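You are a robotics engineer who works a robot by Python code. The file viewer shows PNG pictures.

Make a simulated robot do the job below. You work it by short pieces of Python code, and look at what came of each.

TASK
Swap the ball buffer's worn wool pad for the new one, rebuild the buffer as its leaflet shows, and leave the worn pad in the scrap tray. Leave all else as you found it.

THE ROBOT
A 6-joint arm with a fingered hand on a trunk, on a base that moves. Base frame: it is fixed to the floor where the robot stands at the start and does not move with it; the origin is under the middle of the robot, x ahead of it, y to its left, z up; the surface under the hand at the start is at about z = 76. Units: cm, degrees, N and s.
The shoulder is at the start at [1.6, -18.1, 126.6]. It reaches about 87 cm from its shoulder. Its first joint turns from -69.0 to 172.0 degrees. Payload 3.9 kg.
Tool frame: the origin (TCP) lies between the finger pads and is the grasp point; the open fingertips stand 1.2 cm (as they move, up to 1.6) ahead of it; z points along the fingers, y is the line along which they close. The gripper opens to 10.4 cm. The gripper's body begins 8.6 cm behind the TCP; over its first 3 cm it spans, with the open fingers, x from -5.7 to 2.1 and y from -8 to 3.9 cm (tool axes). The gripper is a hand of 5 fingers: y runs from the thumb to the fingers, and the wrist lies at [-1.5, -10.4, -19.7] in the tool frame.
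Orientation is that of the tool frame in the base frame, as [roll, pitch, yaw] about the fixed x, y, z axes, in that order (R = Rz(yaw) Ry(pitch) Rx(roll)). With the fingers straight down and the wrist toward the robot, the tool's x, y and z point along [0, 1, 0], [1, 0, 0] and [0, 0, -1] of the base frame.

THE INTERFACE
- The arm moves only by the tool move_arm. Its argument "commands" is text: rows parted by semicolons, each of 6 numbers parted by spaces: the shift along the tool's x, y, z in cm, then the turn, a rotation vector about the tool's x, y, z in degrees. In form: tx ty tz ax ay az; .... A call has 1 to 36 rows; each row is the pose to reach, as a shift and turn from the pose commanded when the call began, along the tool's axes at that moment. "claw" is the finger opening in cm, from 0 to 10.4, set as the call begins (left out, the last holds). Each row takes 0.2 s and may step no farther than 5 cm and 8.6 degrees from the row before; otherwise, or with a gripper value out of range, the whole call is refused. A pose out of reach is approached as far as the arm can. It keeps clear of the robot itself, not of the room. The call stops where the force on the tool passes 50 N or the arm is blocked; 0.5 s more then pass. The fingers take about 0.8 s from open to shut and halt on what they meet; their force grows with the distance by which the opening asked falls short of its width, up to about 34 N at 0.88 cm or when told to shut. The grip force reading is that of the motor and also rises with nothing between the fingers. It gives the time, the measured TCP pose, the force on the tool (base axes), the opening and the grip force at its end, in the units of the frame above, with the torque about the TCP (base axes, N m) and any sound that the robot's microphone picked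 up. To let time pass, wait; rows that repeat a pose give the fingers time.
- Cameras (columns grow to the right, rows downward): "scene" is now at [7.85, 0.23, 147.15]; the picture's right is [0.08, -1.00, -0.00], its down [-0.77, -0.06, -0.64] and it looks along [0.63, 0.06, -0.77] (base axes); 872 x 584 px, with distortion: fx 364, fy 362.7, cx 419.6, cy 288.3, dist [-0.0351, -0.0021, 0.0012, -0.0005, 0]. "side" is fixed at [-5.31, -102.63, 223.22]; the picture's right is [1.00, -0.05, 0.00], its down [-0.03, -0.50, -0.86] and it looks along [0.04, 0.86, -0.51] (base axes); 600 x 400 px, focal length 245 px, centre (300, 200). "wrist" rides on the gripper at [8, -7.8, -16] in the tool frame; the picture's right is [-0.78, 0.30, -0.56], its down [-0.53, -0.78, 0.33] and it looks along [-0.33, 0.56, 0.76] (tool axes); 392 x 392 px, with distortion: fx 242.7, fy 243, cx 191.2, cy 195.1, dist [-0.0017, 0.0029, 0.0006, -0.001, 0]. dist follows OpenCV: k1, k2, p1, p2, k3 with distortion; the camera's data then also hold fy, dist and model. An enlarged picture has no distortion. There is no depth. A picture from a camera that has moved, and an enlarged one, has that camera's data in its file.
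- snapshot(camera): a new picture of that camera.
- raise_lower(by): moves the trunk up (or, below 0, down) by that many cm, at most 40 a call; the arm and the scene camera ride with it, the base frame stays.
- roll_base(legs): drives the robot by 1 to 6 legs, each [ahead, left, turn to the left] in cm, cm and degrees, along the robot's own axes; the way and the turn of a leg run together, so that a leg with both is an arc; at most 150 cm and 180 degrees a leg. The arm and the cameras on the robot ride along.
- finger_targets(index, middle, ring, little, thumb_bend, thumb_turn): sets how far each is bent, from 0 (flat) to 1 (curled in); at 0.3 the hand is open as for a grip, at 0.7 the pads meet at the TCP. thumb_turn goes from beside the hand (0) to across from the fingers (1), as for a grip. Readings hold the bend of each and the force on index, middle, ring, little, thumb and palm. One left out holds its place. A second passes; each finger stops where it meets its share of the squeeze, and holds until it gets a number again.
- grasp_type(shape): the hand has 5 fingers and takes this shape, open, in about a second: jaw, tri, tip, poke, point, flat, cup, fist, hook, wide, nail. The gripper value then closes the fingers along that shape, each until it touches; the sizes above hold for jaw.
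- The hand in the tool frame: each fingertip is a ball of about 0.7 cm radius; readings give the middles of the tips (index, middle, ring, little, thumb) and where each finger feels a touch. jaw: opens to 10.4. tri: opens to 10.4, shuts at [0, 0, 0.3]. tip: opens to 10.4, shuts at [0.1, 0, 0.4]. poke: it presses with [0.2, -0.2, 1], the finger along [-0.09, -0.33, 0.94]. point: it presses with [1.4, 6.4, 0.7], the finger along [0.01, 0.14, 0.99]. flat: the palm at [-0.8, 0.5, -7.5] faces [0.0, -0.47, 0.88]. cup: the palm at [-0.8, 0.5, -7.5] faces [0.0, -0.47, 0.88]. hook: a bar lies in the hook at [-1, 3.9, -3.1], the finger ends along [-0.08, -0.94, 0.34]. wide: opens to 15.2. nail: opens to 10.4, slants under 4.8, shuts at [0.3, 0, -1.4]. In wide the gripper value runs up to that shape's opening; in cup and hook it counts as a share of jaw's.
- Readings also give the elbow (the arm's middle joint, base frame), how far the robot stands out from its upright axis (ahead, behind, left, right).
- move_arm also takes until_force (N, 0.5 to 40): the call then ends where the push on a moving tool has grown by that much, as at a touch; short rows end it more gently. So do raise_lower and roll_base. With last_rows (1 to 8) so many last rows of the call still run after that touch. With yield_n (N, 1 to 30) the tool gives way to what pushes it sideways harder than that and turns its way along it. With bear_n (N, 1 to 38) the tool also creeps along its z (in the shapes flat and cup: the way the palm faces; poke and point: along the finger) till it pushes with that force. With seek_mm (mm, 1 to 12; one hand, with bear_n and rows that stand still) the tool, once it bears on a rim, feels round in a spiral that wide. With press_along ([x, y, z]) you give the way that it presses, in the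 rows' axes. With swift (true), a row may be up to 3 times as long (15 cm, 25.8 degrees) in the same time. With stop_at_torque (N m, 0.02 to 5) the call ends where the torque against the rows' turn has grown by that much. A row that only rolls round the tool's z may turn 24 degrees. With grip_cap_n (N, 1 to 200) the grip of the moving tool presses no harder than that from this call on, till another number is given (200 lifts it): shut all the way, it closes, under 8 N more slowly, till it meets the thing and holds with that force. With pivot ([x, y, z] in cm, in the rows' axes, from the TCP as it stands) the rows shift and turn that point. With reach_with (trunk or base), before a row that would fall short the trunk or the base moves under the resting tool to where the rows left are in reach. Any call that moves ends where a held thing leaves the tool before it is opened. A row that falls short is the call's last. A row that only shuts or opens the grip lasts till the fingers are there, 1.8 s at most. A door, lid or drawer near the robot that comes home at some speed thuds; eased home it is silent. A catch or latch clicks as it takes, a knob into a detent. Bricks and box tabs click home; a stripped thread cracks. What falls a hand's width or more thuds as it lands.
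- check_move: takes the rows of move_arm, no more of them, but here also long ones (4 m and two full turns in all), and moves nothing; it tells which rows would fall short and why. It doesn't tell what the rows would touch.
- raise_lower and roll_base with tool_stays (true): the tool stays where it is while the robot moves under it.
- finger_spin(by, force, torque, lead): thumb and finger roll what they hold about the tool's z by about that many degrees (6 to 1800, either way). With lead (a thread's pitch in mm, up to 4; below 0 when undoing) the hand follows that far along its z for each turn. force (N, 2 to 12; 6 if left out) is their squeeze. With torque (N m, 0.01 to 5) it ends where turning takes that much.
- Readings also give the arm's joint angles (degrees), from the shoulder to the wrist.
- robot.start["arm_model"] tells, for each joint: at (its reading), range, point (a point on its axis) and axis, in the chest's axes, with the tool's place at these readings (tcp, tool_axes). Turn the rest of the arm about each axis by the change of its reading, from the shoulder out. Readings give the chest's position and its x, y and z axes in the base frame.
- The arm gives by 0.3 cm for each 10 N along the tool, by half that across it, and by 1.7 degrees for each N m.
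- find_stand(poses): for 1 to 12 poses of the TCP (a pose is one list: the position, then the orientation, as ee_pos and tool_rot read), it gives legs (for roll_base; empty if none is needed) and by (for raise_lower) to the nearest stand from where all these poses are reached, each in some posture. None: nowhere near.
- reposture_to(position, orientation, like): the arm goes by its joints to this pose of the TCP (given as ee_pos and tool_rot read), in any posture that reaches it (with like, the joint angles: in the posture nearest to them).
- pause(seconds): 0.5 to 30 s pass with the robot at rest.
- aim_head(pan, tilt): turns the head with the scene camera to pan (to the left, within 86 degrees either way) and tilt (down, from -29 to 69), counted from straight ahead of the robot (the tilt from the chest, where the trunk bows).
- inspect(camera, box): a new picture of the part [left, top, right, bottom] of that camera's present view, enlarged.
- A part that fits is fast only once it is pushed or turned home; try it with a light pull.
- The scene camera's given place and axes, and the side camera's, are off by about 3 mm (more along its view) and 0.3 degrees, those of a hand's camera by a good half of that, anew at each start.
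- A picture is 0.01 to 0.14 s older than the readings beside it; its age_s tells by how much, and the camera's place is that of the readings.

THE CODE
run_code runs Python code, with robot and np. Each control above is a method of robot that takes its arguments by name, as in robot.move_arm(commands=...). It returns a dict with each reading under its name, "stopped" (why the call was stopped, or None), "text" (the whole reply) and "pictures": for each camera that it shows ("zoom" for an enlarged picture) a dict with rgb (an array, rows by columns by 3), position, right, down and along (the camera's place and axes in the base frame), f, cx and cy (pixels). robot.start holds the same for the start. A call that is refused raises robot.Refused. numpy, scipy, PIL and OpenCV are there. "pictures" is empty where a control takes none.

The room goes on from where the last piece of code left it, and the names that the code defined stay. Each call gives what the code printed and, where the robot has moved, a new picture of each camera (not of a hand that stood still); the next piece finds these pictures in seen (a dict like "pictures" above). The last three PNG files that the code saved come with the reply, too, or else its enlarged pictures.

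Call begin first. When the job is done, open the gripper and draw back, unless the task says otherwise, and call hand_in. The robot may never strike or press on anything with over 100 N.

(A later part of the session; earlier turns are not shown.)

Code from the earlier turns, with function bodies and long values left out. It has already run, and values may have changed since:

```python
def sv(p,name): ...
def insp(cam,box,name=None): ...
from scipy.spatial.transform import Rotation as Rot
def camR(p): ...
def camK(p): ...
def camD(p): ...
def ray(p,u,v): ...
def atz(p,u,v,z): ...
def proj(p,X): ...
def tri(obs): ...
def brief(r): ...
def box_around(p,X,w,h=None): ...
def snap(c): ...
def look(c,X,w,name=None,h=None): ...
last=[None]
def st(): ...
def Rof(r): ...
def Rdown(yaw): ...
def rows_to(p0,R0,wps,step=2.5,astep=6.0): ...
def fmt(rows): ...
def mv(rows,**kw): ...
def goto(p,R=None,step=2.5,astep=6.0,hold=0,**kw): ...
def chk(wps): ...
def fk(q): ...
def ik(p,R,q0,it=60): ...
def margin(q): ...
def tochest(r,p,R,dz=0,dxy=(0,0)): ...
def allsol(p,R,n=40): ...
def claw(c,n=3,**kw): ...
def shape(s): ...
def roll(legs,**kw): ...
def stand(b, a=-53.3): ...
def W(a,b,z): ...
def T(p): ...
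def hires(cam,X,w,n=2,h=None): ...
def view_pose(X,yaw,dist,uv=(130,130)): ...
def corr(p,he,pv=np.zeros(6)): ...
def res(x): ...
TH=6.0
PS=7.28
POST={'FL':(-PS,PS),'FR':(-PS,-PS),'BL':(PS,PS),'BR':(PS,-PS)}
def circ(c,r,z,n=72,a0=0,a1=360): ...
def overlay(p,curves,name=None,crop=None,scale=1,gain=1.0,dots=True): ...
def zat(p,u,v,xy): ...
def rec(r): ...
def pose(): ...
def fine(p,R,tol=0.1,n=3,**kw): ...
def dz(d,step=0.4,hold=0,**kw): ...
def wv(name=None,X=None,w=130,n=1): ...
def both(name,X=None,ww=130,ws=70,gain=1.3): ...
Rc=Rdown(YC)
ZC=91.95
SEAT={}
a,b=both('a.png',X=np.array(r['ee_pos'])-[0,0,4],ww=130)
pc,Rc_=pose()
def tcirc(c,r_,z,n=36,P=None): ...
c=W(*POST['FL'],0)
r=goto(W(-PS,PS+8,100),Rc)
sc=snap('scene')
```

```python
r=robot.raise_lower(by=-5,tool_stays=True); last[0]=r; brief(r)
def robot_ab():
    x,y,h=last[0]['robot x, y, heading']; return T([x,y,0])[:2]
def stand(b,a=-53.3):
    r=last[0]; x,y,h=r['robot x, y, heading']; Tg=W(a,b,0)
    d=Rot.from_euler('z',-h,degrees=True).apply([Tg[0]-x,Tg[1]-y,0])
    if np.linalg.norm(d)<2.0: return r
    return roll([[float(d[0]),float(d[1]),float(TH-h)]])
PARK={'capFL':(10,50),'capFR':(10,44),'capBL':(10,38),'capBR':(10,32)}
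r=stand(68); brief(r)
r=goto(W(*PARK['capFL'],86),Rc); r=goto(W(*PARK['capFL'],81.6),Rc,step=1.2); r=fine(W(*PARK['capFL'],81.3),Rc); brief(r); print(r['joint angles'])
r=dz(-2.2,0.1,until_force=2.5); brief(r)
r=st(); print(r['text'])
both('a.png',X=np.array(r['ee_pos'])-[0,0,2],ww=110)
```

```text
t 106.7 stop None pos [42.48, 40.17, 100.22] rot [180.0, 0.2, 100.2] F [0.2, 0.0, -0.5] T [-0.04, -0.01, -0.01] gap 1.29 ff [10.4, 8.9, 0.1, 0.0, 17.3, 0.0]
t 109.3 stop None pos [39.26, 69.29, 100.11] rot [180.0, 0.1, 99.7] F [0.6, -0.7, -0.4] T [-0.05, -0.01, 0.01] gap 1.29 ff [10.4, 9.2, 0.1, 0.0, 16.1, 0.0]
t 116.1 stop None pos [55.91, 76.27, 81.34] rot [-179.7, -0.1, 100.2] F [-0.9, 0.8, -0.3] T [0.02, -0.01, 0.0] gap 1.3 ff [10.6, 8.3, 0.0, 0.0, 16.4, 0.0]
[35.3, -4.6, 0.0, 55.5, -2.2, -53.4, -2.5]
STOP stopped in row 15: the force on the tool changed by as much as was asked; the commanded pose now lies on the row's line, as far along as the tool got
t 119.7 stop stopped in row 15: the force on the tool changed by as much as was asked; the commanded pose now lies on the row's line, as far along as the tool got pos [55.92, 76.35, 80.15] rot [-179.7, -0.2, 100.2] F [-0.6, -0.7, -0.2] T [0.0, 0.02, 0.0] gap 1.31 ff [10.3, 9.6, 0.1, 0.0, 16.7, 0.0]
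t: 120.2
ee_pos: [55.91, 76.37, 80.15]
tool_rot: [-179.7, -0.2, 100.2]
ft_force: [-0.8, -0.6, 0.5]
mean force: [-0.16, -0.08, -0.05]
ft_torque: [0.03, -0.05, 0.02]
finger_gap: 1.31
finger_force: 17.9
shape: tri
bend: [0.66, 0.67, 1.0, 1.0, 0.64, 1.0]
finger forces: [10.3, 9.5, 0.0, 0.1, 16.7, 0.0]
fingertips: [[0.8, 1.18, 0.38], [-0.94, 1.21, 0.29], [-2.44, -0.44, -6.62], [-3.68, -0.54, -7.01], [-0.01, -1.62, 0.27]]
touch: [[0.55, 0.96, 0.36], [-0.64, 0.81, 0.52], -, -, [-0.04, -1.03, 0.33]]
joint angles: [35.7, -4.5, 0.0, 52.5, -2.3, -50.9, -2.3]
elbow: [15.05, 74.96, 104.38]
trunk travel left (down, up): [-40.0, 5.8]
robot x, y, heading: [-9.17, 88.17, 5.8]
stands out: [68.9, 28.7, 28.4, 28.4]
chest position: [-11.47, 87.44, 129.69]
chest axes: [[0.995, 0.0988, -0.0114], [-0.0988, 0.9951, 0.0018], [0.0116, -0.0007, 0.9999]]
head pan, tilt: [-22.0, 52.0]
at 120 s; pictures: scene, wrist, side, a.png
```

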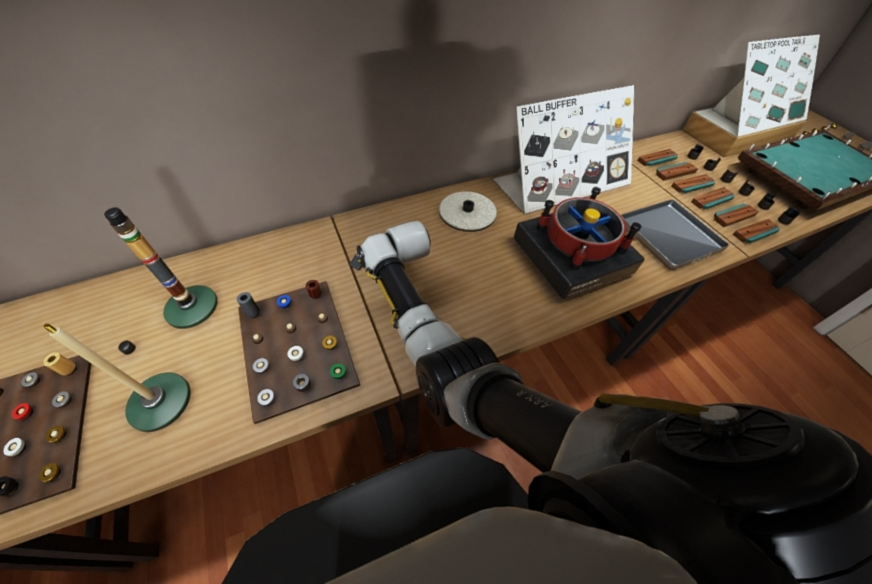

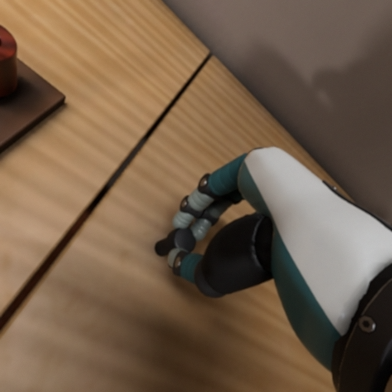

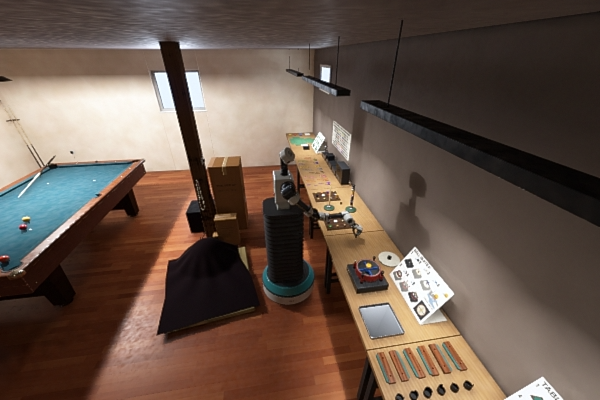

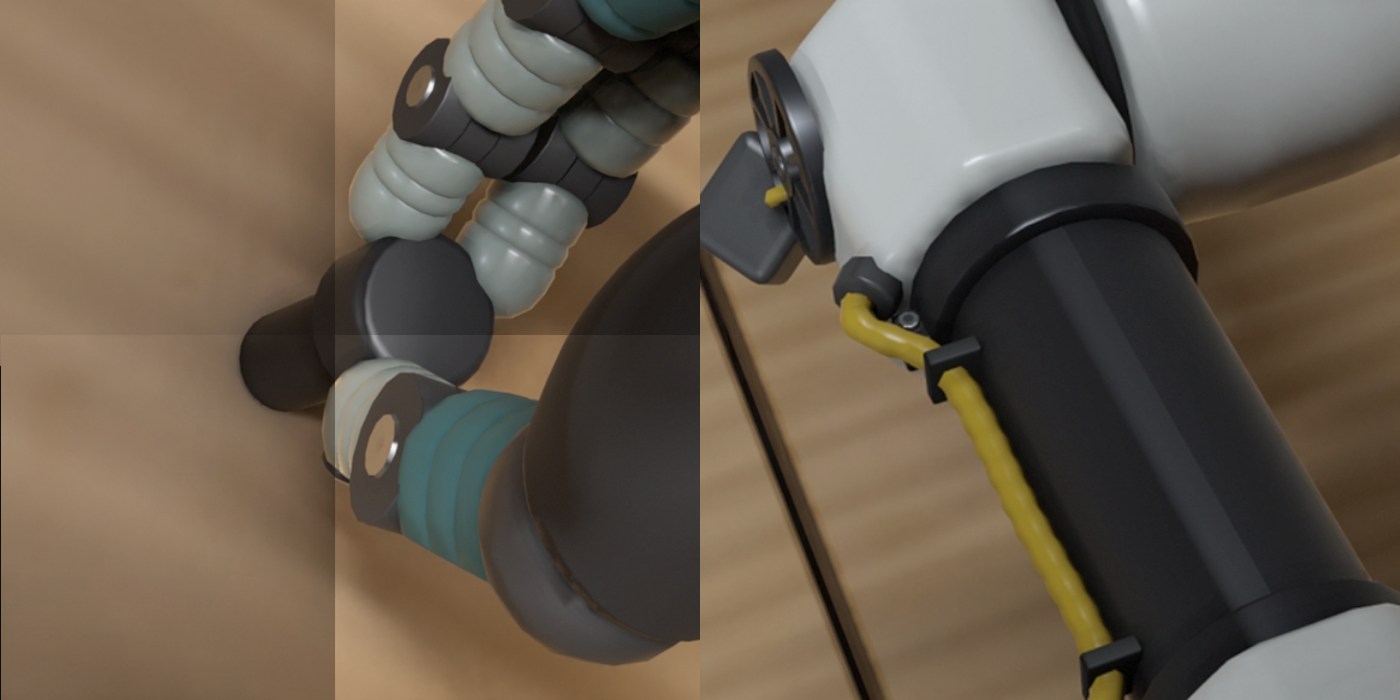

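```python
r=dz(-0.1,0.1,hold=3); print(r['ee_pos'],r.get('mean force'))
if r['mean force'][2]<0.7:
    r=dz(-0.1,0.1,hold=3); print(r['ee_pos'],r.get('mean force'))
PUT={}
PUT['capFL']=pose()
r=claw(0,3,grip_cap_n=4); print(r['finger forces'],r.get('mean force'))
r=claw(3.6,5); brief(r)
a=wv('a.png',X=np.array(r['ee_pos'])-[0,0,2],w=100,n=2)
r=dz(5,0.6); brief(r)
b=wv('b.png',X=PUT['capFL'][0]-[0,0,2],w=100,n=2)
```

```text
[55.92, 76.34, 80.14] [-0.39, 0.79, 1.54]
[4.6, 3.0, 0.0, 0.1, 5.2, 0.0] [-0.09, 0.65, 2.17]
t 124.2 stop None pos [55.94, 76.48, 80.05] rot [-179.7, -0.2, 100.2] F [-0.6, -1.2, 0.3] T [0.0, -0.02, 0.01] gap 3.75 ff [0.0, 0.1, 0.0, 0.1, 0.1, 0.0]
t 126.4 stop None pos [55.77, 76.47, 85.07] rot [-179.8, -0.2, 100.2] F [0.2, -0.1, -0.7] T [-0.01, 0.0, -0.01] gap 3.75 ff [0.0, 0.1, 0.1, 0.0, 0.0, 0.0]
at 126 s; pictures: scene, wrist, side, a.png, b.png
```

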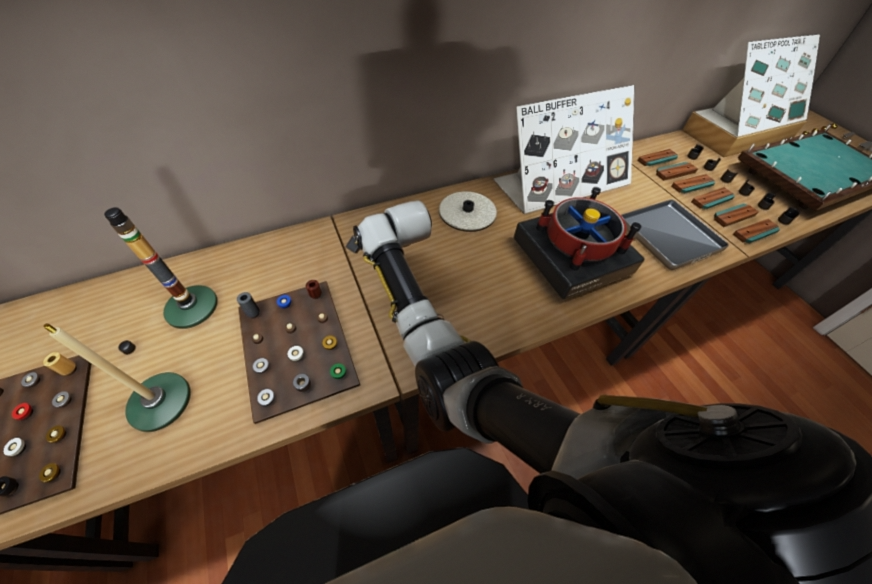

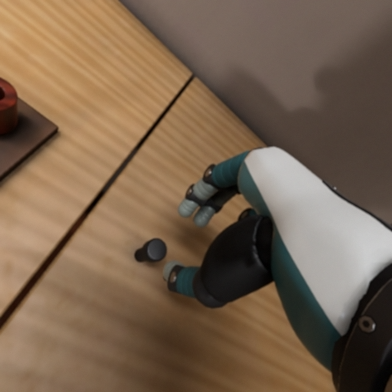

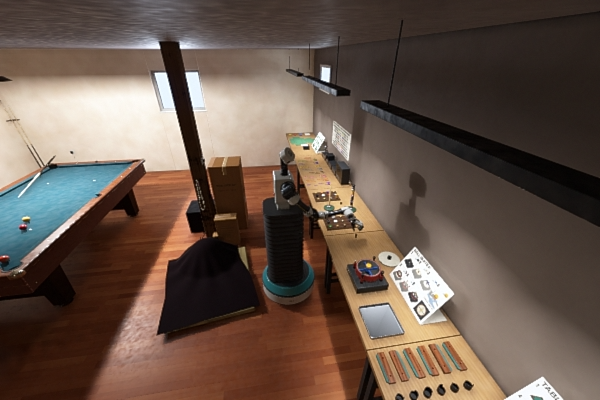

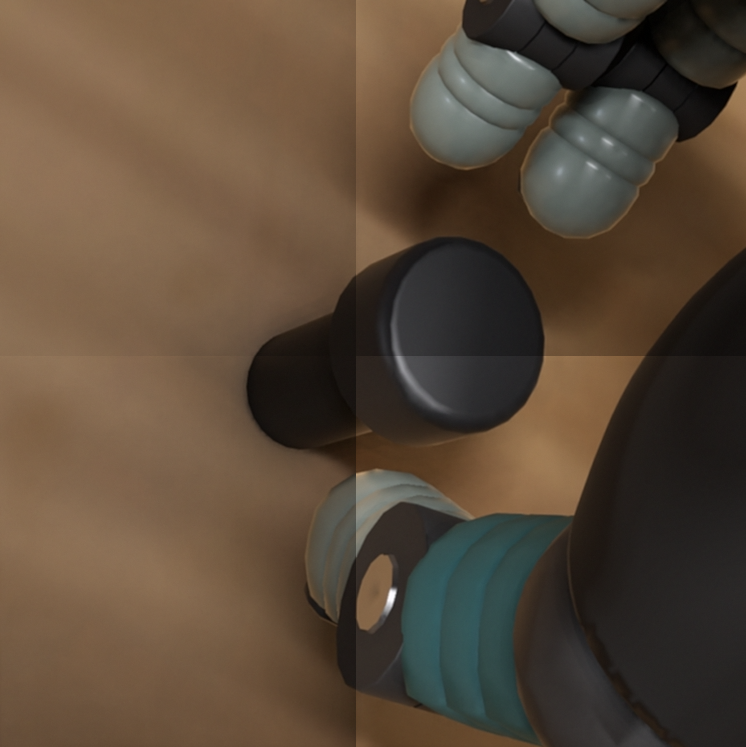

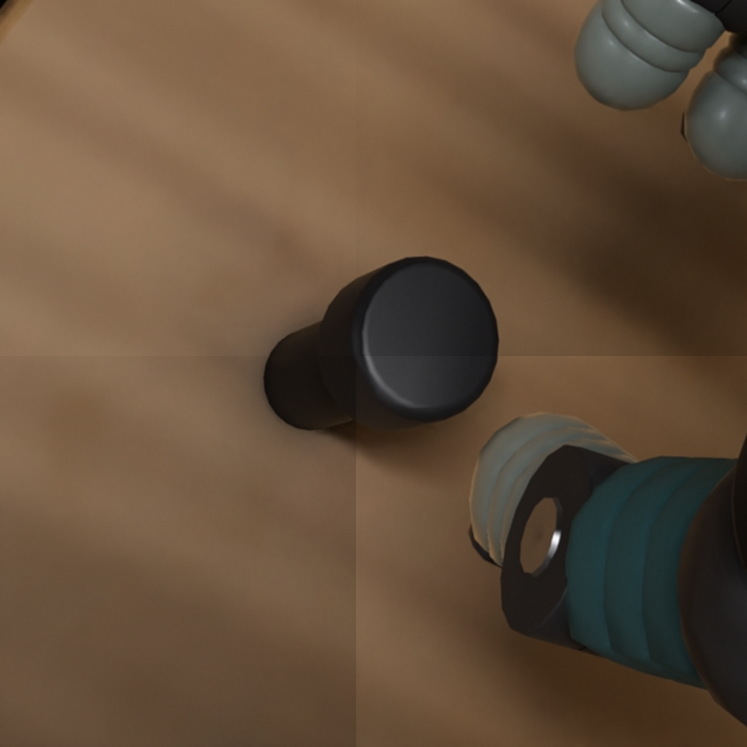

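```python
ZT=100.5
def rise(z=ZT):
    r=last[0]
    if r['ee_pos'][2]<z-0.3: r=goto([r['ee_pos'][0],r['ee_pos'][1],z],None,step=2.0)
    return r
def travel(p,R,b,a=-53.3,z=ZT):
    # go up, move the base, then go above p
    rise(z); ab=robot_ab()
    if abs(ab[1]-b)>2 or abs(ab[0]-a)>2:
        mid=W(T(p)[0]+ab[0]-a,T(p)[1]+ab[1]-b,z); r=goto(mid,R); assert not r['stopped']
        r=stand(b,a); assert not r['stopped']
    r=goto([p[0],p[1],z],R); assert not r['stopped']
    return r
def take_cap(k,b):
    tgt=W(*POST[k],ZC)-Rc@[0,0.05,0]
    claw(4.5,1); travel(tgt,Rc,b)
    goto(tgt+[0,0,2.5],Rc,step=1.5); fine(tgt+[0,0,2.5],Rc,tol=0.15); r=dz(-2.5,0.5,until_force=4); assert not r['stopped']; r=fine(tgt,Rc)
    r=claw(0,6,grip_cap_n=18); print('grip',r['finger_gap'],r['finger forces'],r['mean force'],r['fingertips'])
    SEAT['cap'+k]=pose()
    r=dz(0.8,0.1,hold=2,until_force=16); print('pull',r['ee_pos'],r['mean force'],r['finger_gap']); assert not r['stopped']
    r=dz(4,0.5,hold=2,until_force=8); print('lift',r['ee_pos'],r['mean force'],r['finger_gap'],r['finger forces']); assert not r['stopped']
    return r
def setdown(name,zc,R,open_to,cap=4):
    p=W(*PARK[name],zc+1.0)
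    goto(p+[0,0,2.5],R,step=2); goto(p,R,step=1.0); fine(p,R,tol=0.2)
    r=dz(-2.0,0.1,until_force=2.5); brief(r); assert r['stopped']
    for i in range(4):
        r=dz(-0.08,0.1,hold=3); print('  seat',r['ee_pos'],r.get('mean force'))
        if r['mean force'][2]>0.7: break
    PUT[name]=pose()
    r=claw(0,3,grip_cap_n=cap); r=claw(open_to,5)
    return r
take_cap('FR',32); both('a.png',X=np.array(last[0]['ee_pos'])-[0,0,4])
travel(W(*PARK['capFR'],90),Rc,66); setdown('capFR',80.1,Rc,3.6); dz(5,0.6); wv('b.png',X=PUT['capFR'][0]-[0,0,2],w=180,n=2);
```

```text
grip 1.32 [5.1, 4.7, 0.1, 0.0, 10.8, 0.0] [0.13, 0.15, 0.0] [[0.83, 0.75, 0.42], [-0.89, 1.07, 0.26], [-2.51, -0.67, -6.36], [-3.52, -0.7, -6.79], [0.04, -1.81, 0.3]]
pull [44.68, 17.71, 92.86] [0.52, 0.62, -0.22] 1.18
lift [44.57, 17.63, 96.76] [0.14, 0.6, 0.3] 1.26 [7.0, 7.2, 0.1, 0.1, 11.3, 0.0]
STOP stopped in row 14: the force on the tool changed by as much as was asked; the commanded pose now lies on the row's line, as far along as the tool got
t 166.6 stop stopped in row 14: the force on the tool changed by as much as was asked; the commanded pose now lies on the row's line, as far along as the tool got pos [56.54, 70.38, 80.15] rot [-179.9, 0.1, 100.0] F [0.0, -0.2, 1.0] T [-0.03, 0.0, -0.01] gap 1.08 ff [5.8, 6.8, 0.0, 0.0, 11.9, 0.1]
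  seat [56.38, 70.48, 80.05] [-0.68, -0.5, 1.65]
at 173 s; pictures: scene, wrist, side, a.png, b.png
```

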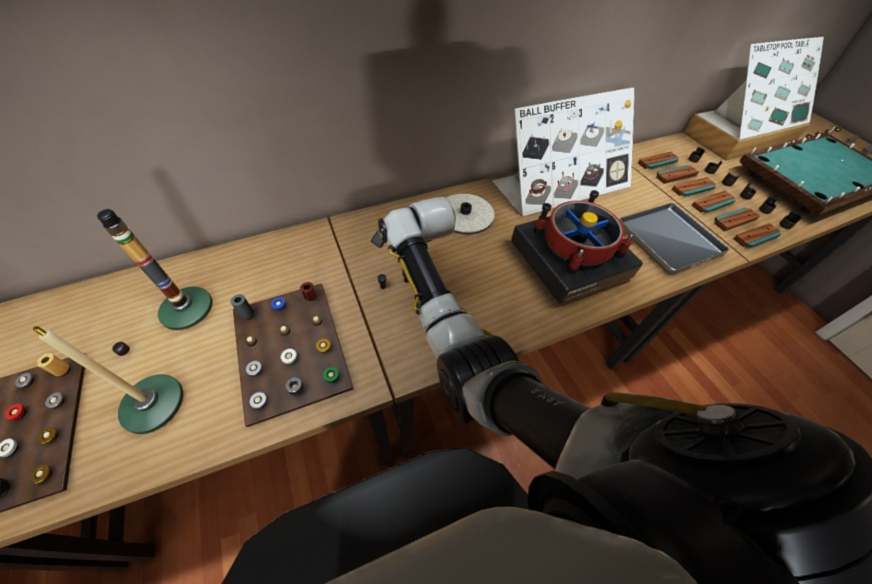

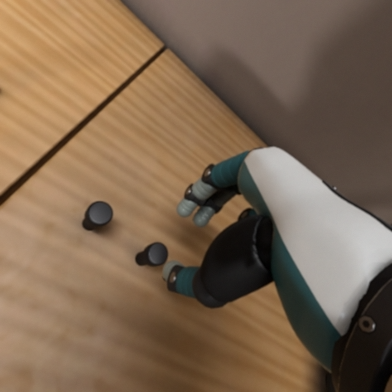

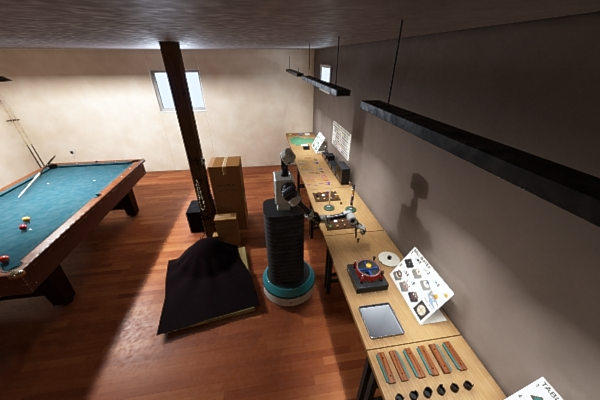

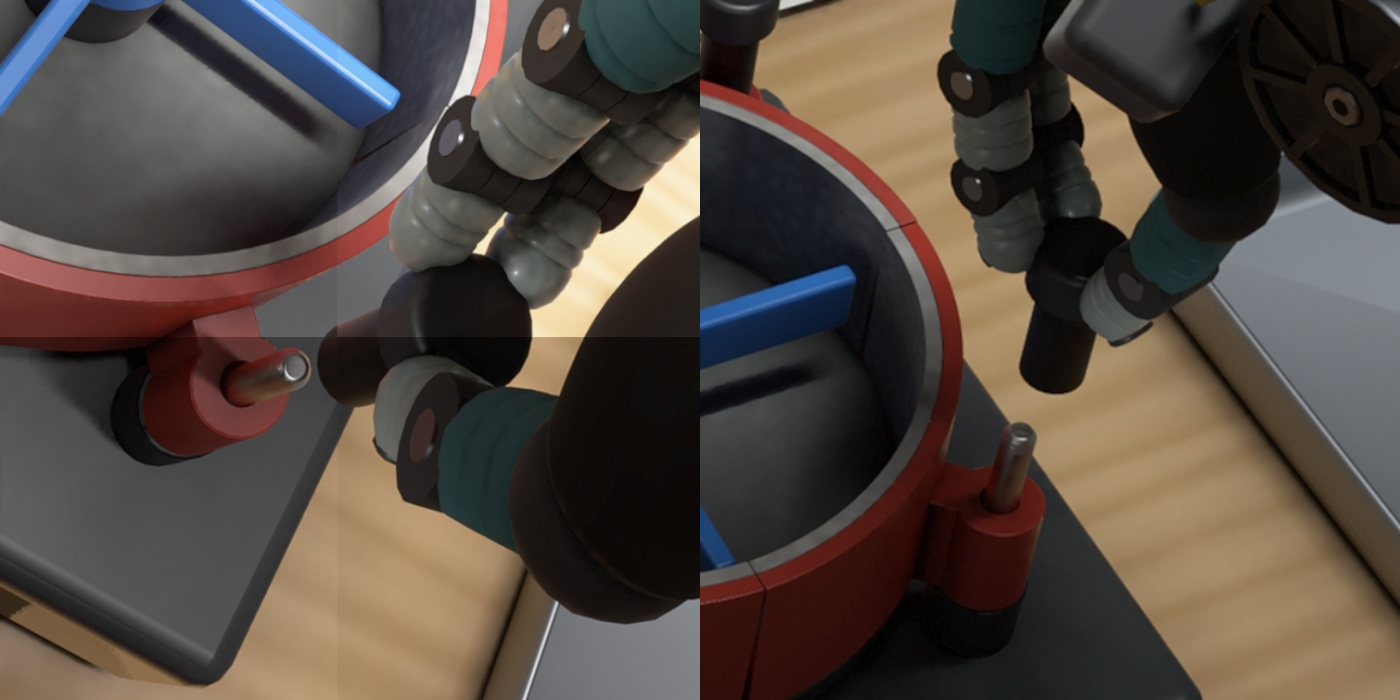

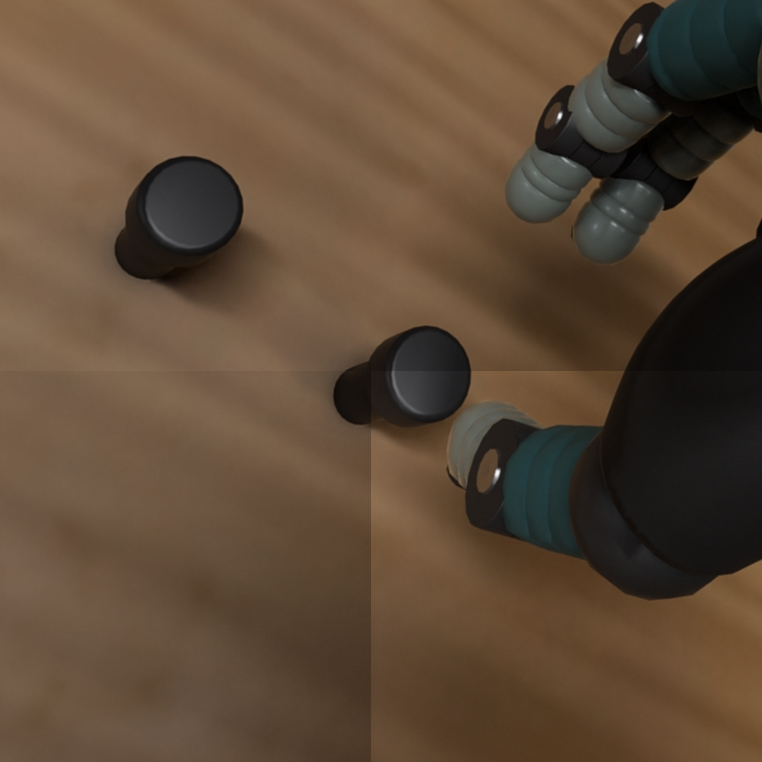

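```python
take_cap('BL',40); both('a.png',X=np.array(last[0]['ee_pos'])-[0,0,4])
travel(W(*PARK['capBL'],90),Rc,60); setdown('capBL',80.1,Rc,3.6); dz(5,0.6); wv('b.png',X=PUT['capBL'][0]-[0,0,2],w=180,n=2);
```

```text
grip 1.27 [8.2, 8.2, 0.0, 0.0, 16.2, 0.1] [0.83, 0.31, 0.09] [[0.88, 1.14, 0.37], [-1.05, 1.37, 0.41], [-2.51, -0.55, -6.3], [-3.62, -0.58, -6.99], [0.09, -1.48, 0.14]]
pull [57.71, 33.65, 92.78] [0.9, 1.02, -0.01] 1.26
lift [57.65, 33.57, 96.79] [-0.2, -0.13, 0.08] 1.26 [7.7, 8.3, 0.1, 0.0, 16.4, 0.0]
STOP stopped in row 13: the force on the tool changed by as much as was asked; the commanded pose now lies on the row's line, as far along as the tool got
t 208.4 stop stopped in row 13: the force on the tool changed by as much as was asked; the commanded pose now lies on the row's line, as far along as the tool got pos [57.28, 64.25, 80.08] rot [-179.9, 0.0, 99.8] F [-0.4, 0.1, 1.0] T [0.03, -0.02, 0.03] gap 1.35 ff [7.9, 8.6, 0.0, 0.0, 13.7, 0.0]
  seat [57.15, 64.29, 80.06] [0.12, 0.53, 1.72]
at 215 s; pictures: scene, wrist, side, a.png, b.png
```

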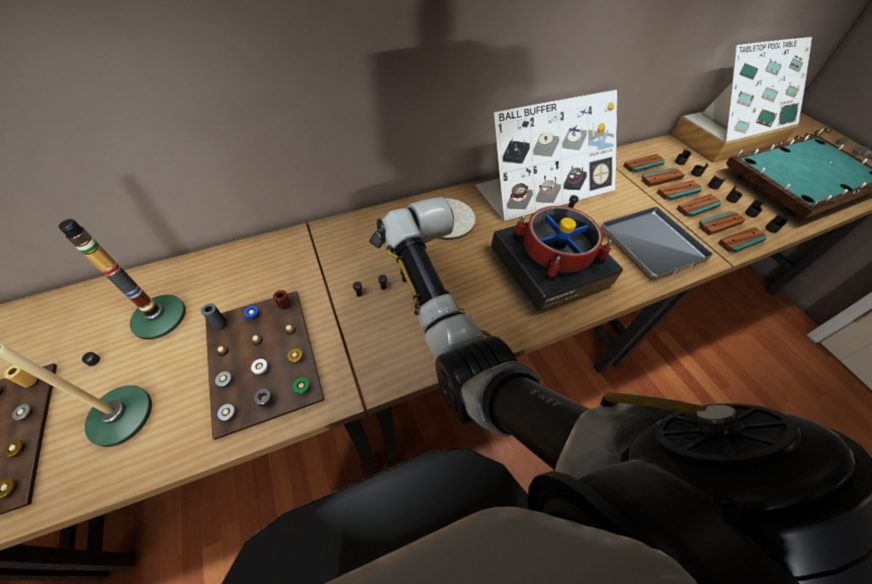

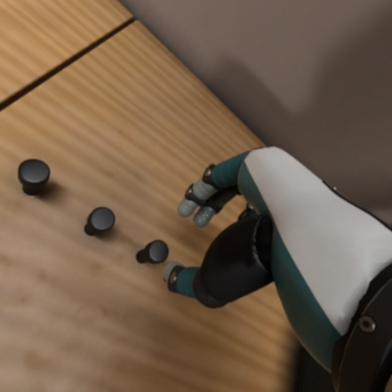

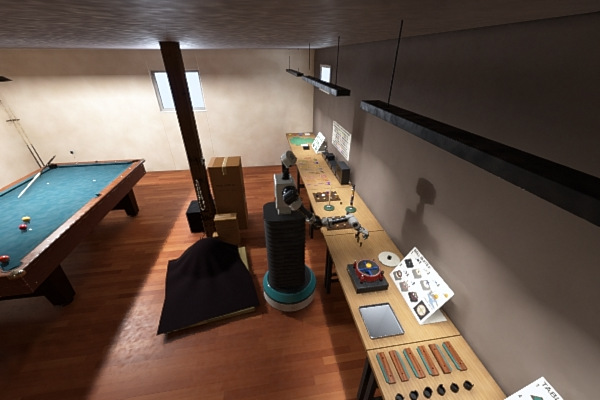

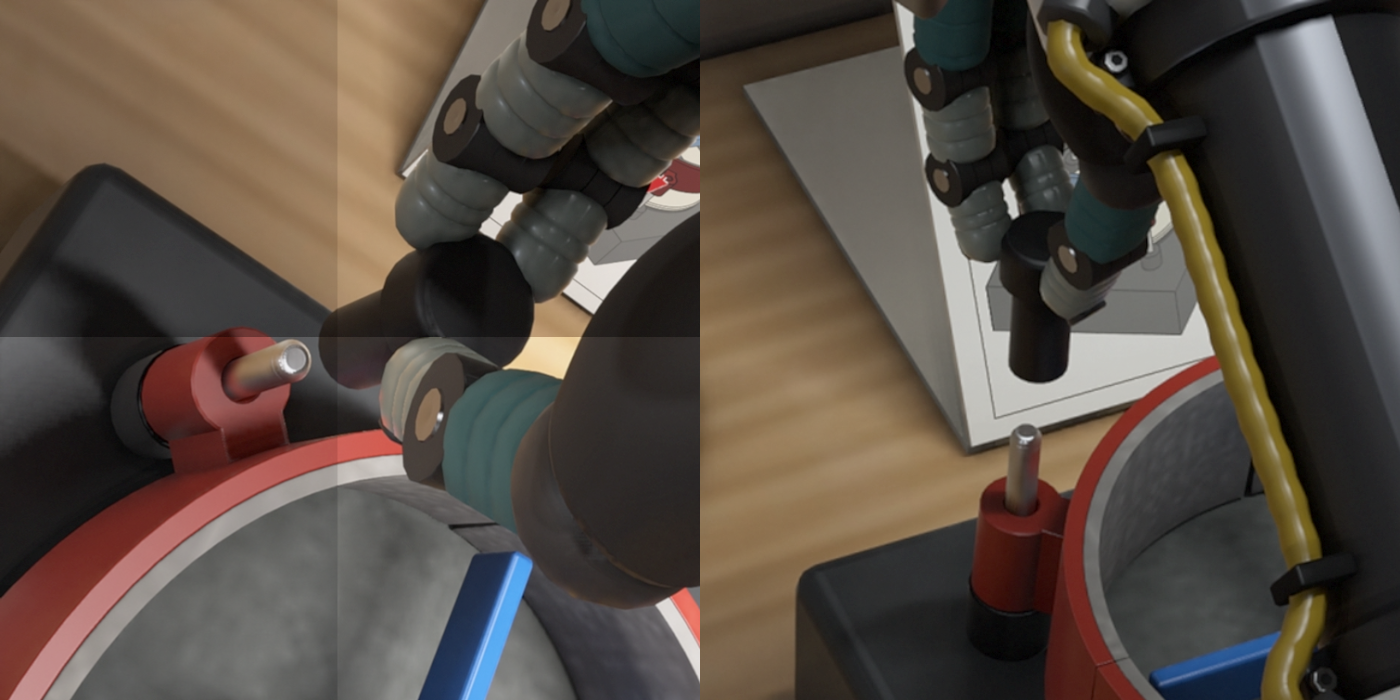

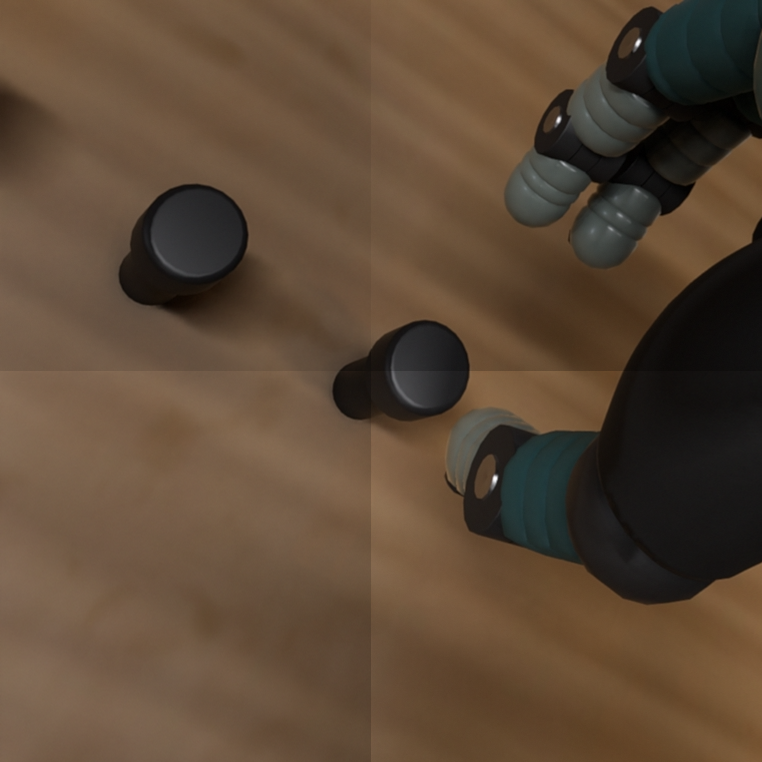

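```python
take_cap('BR',30); both('a.png',X=np.array(last[0]['ee_pos'])-[0,0,4])
travel(W(*PARK['capBR'],90),Rc,56); setdown('capBR',80.1,Rc,3.6); dz(5,0.6); wv('b.png',X=PUT['capBR'][0]-[0,0,2],w=180,n=2);
```

```text
grip 1.26 [5.2, 6.7, 0.1, 0.0, 11.1, 0.1] [0.52, 0.1, 0.21] [[0.88, 0.99, 0.41], [-0.89, 1.29, 0.32], [-2.53, -0.75, -6.31], [-3.62, -0.7, -6.92], [0.04, -1.6, 0.36]]
pull [59.17, 19.12, 92.82] [0.98, 0.68, -0.39] 1.18
lift [59.26, 19.21, 96.73] [0.16, -0.27, 0.02] 1.18 [4.9, 7.4, 0.0, 0.0, 10.7, 0.1]
STOP stopped in row 13: the force on the tool changed by as much as was asked; the commanded pose now lies on the row's line, as far along as the tool got
t 247.4 stop stopped in row 13: the force on the tool changed by as much as was asked; the commanded pose now lies on the row's line, as far along as the tool got pos [57.76, 58.47, 80.05] rot [-179.9, -0.2, 99.9] F [-0.9, -0.4, 0.1] T [-0.01, 0.0, 0.02] gap 1.31 ff [4.9, 11.4, 0.0, 0.0, 14.0, 0.0]
  seat [57.77, 58.54, 80.22] [-0.03, -0.17, 1.87]
at 254 s; pictures: scene, wrist, side, a.png, b.png
```

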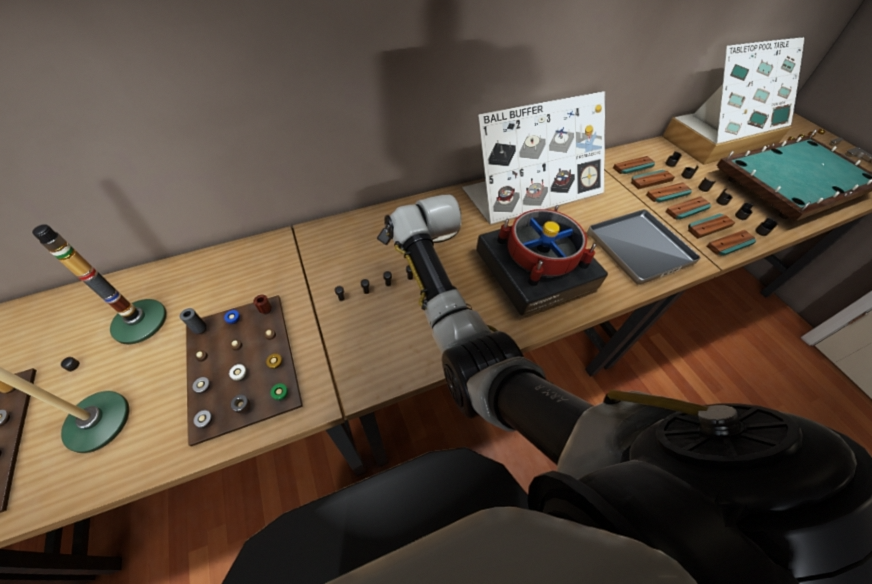

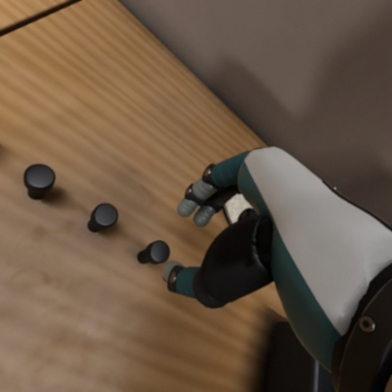

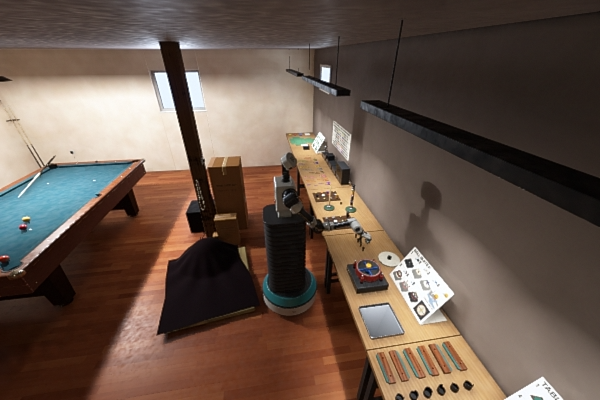

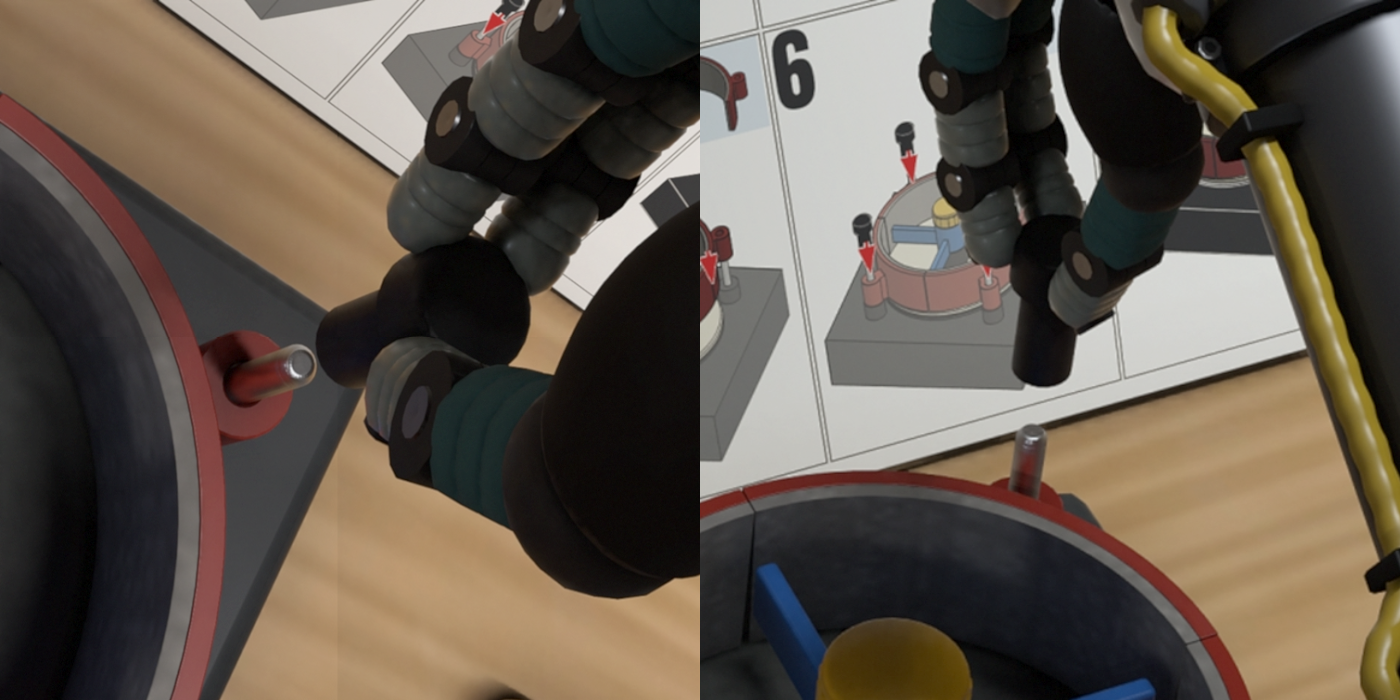

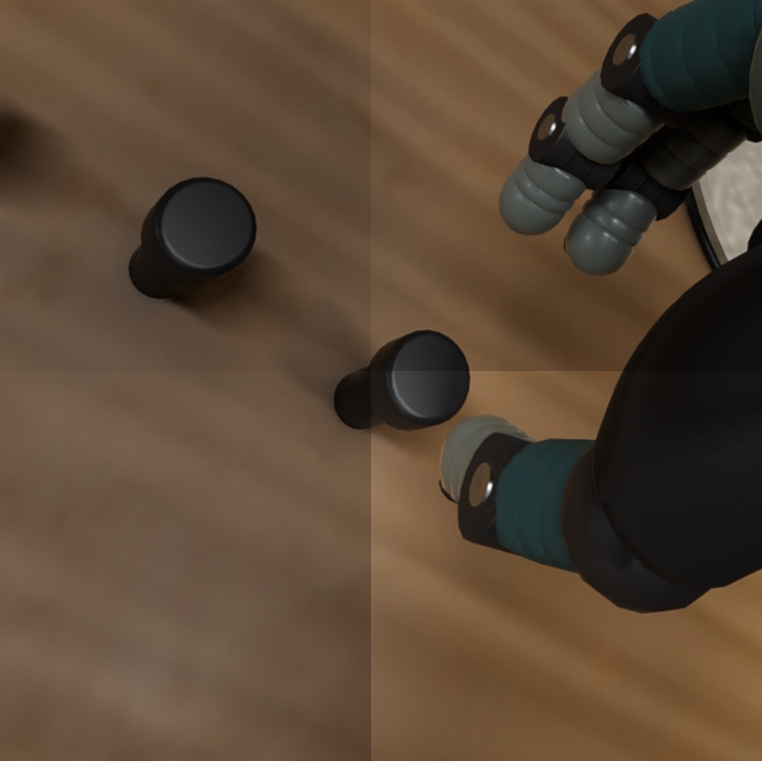

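```python
ZW=87.6
WH={'FL':135,'FR':-135,'BL':45,'BR':-45}
def wall_pose(k,z=ZW):
    h=np.radians(WH[k]); out=k[0]=='F'
    rr=9.6 if out else 9.5
    yaw=TH+WH[k]+90+(180 if out else 0); yaw=(yaw+180)%360-180
    return W(rr*np.cos(h),rr*np.sin(h),z),Rdown(yaw),yaw
for k in WH: print(k,wall_pose(k)[0],wall_pose(k)[2])
p,R,_=wall_pose('FL')
claw(5.2,1); travel(p,R,40); print(last[0]['joint angles'],chk([(p,R)])[:100])
goto(p+[0,0,5],R,step=1.5); fine(p+[0,0,5],R,tol=0.12); both('a.png',ww=150)
r=dz(-5,0.3,until_force=3); brief(r)
both('b.png',ww=150)
```

```text
FL [43.74 31.67 87.6 ] 51.0
FR [45.16 18.17 87.6 ] 141.0
BL [57.18 33.01 87.6 ] 141.0
BR [58.58 19.65 87.6 ] 51.0
[20.8, 6.5, 0.0, 112.5, -19.4, -104.0, 34.4] every row is in reach
fingertips at the last pose, as now bent (base frame): [[46.6, 30.3, 87.2], [4
t 268.1 stop None pos [43.69, 31.65, 87.63] rot [-179.9, 0.0, 50.8] F [0.2, 0.4, 0.3] T [0.0, 0.02, 0.01] gap 5.14 ff [0.1, 0.0, 0.1, 0.1, 0.1, 0.1]
at 268 s; pictures: scene, wrist, side, a.png, b.png
```

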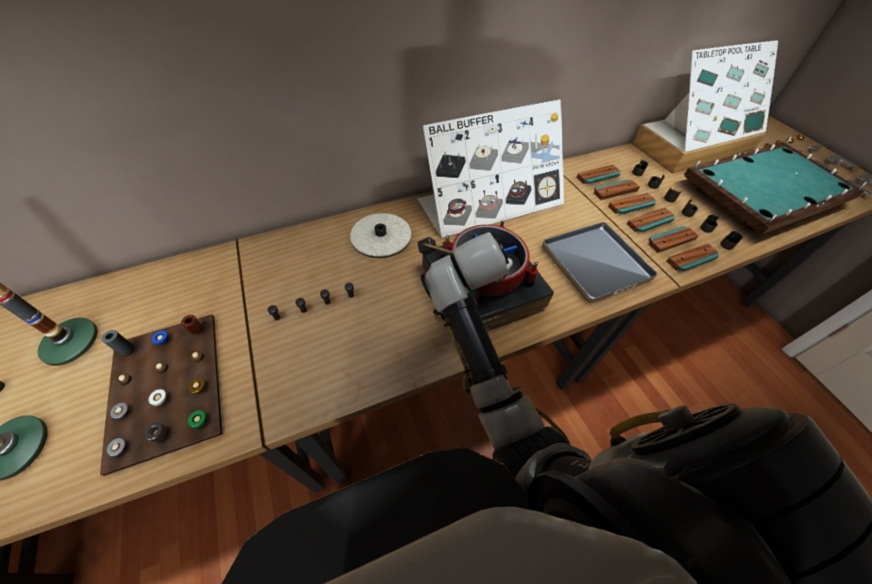

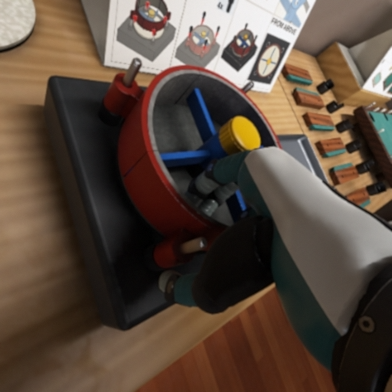

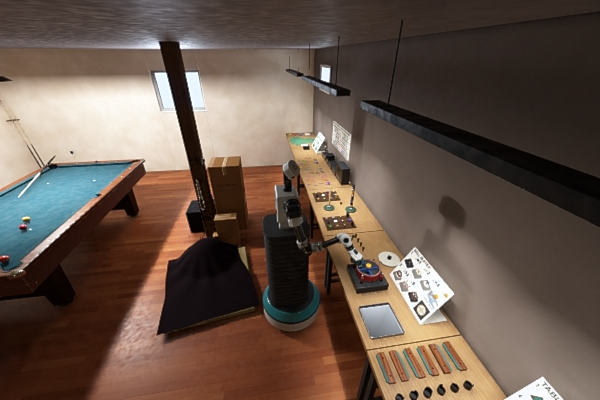

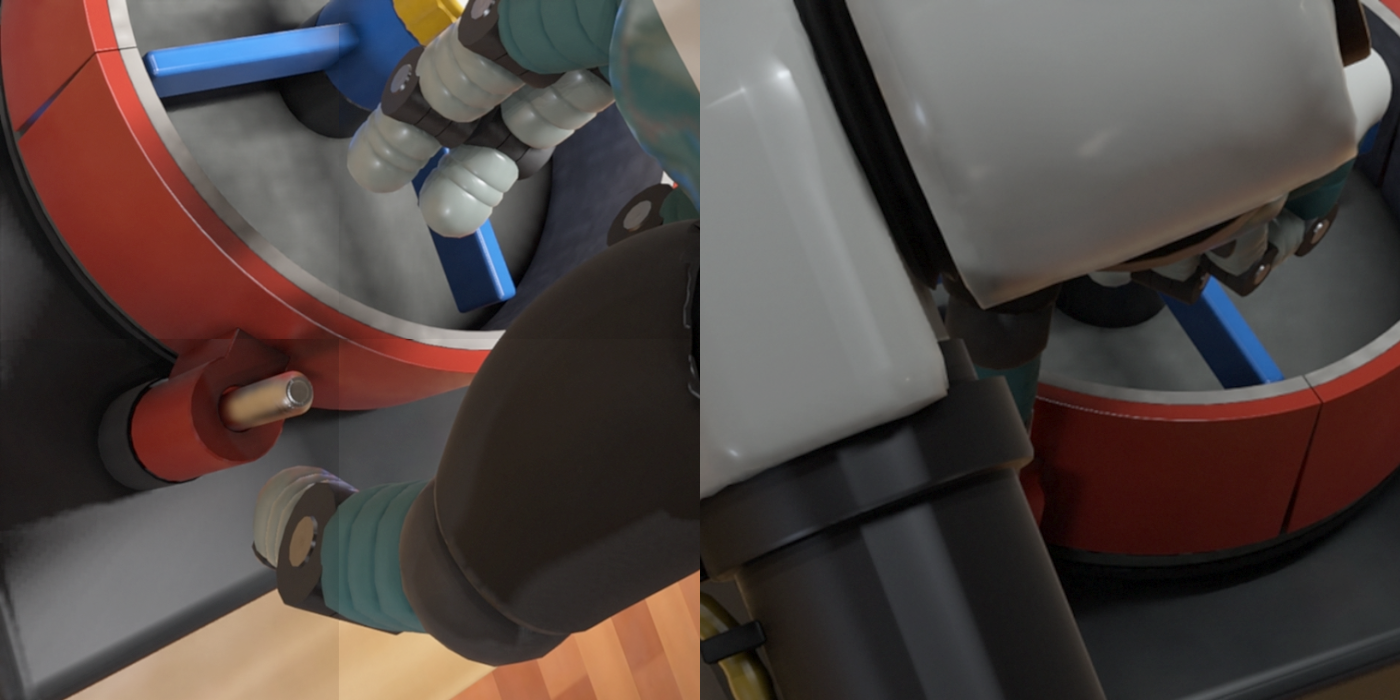

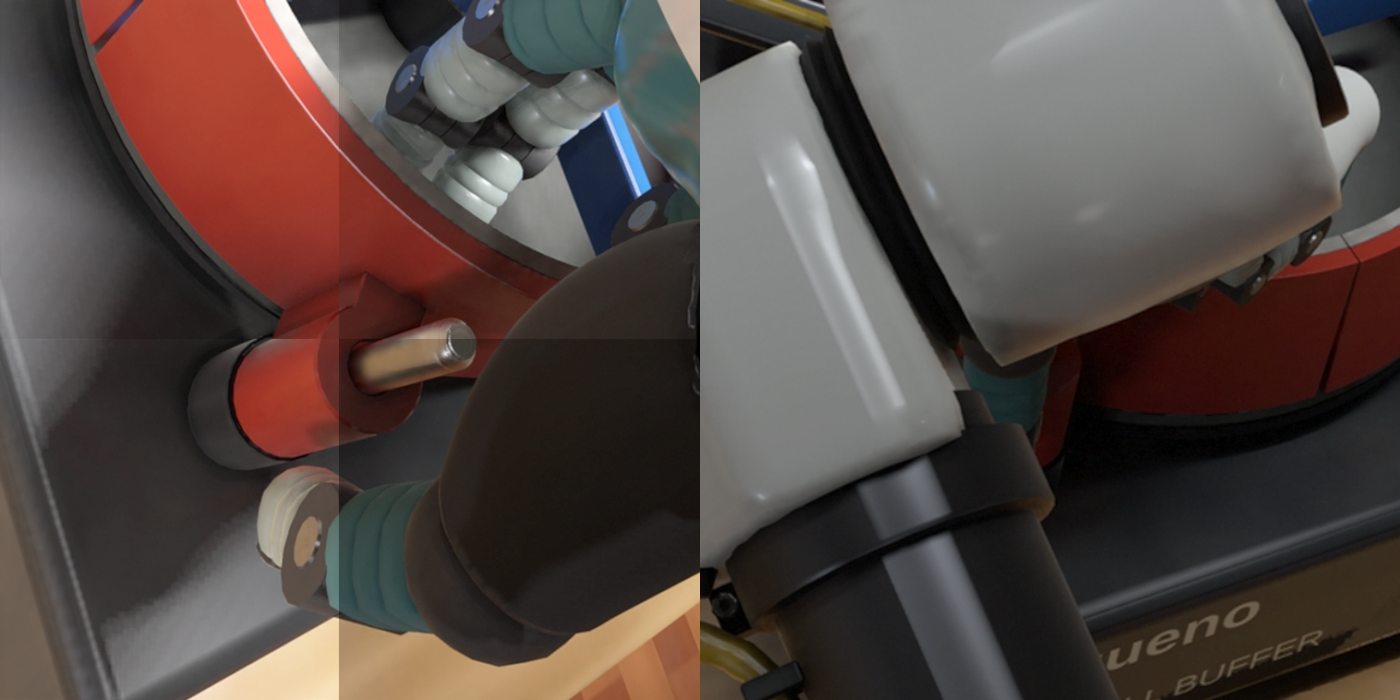

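```python
r=claw(0,6,grip_cap_n=18); print('grip',r['finger_gap'],r['finger forces'],r['mean force'],r['fingertips'],r['touch'])
SEAT['wallFL']=pose(); GV={}
GV['FL_seat']=wv('a.png',w=220,n=2)
r=dz(0.8,0.1,hold=2,until_force=14); print('pull',r['ee_pos'],r.get('mean force'),r['finger_gap'],r['finger forces'],r['fingertips'])
wv('b.png',w=220,n=2);
```

```text
grip 3.02 [6.9, 5.1, 0.1, 0.0, 11.4, 0.1] [0.33, -0.24, 0.1] [[0.81, 2.09, 0.38], [-0.93, 2.11, 0.32], [-2.5, -0.62, -6.41], [-3.73, -0.59, -6.96], [-0.01, -2.46, 0.35]] [[1.02, 1.63, 0.41], [-0.88, 1.61, 0.25], None, None, [0.04, -1.96, 0.25]]
pull [43.71, 31.45, 88.46] [0.4, -1.84, -1.02] 2.98 [9.3, 6.7, 0.0, 0.0, 15.2, 0.0] [[0.86, 1.97, 0.33], [-0.78, 2.1, 0.36], [-2.53, -0.48, -6.5], [-3.72, -0.54, -7.0], [-0.01, -2.46, 0.35]]
at 273 s; pictures: scene, wrist, side, a.png, b.png
```

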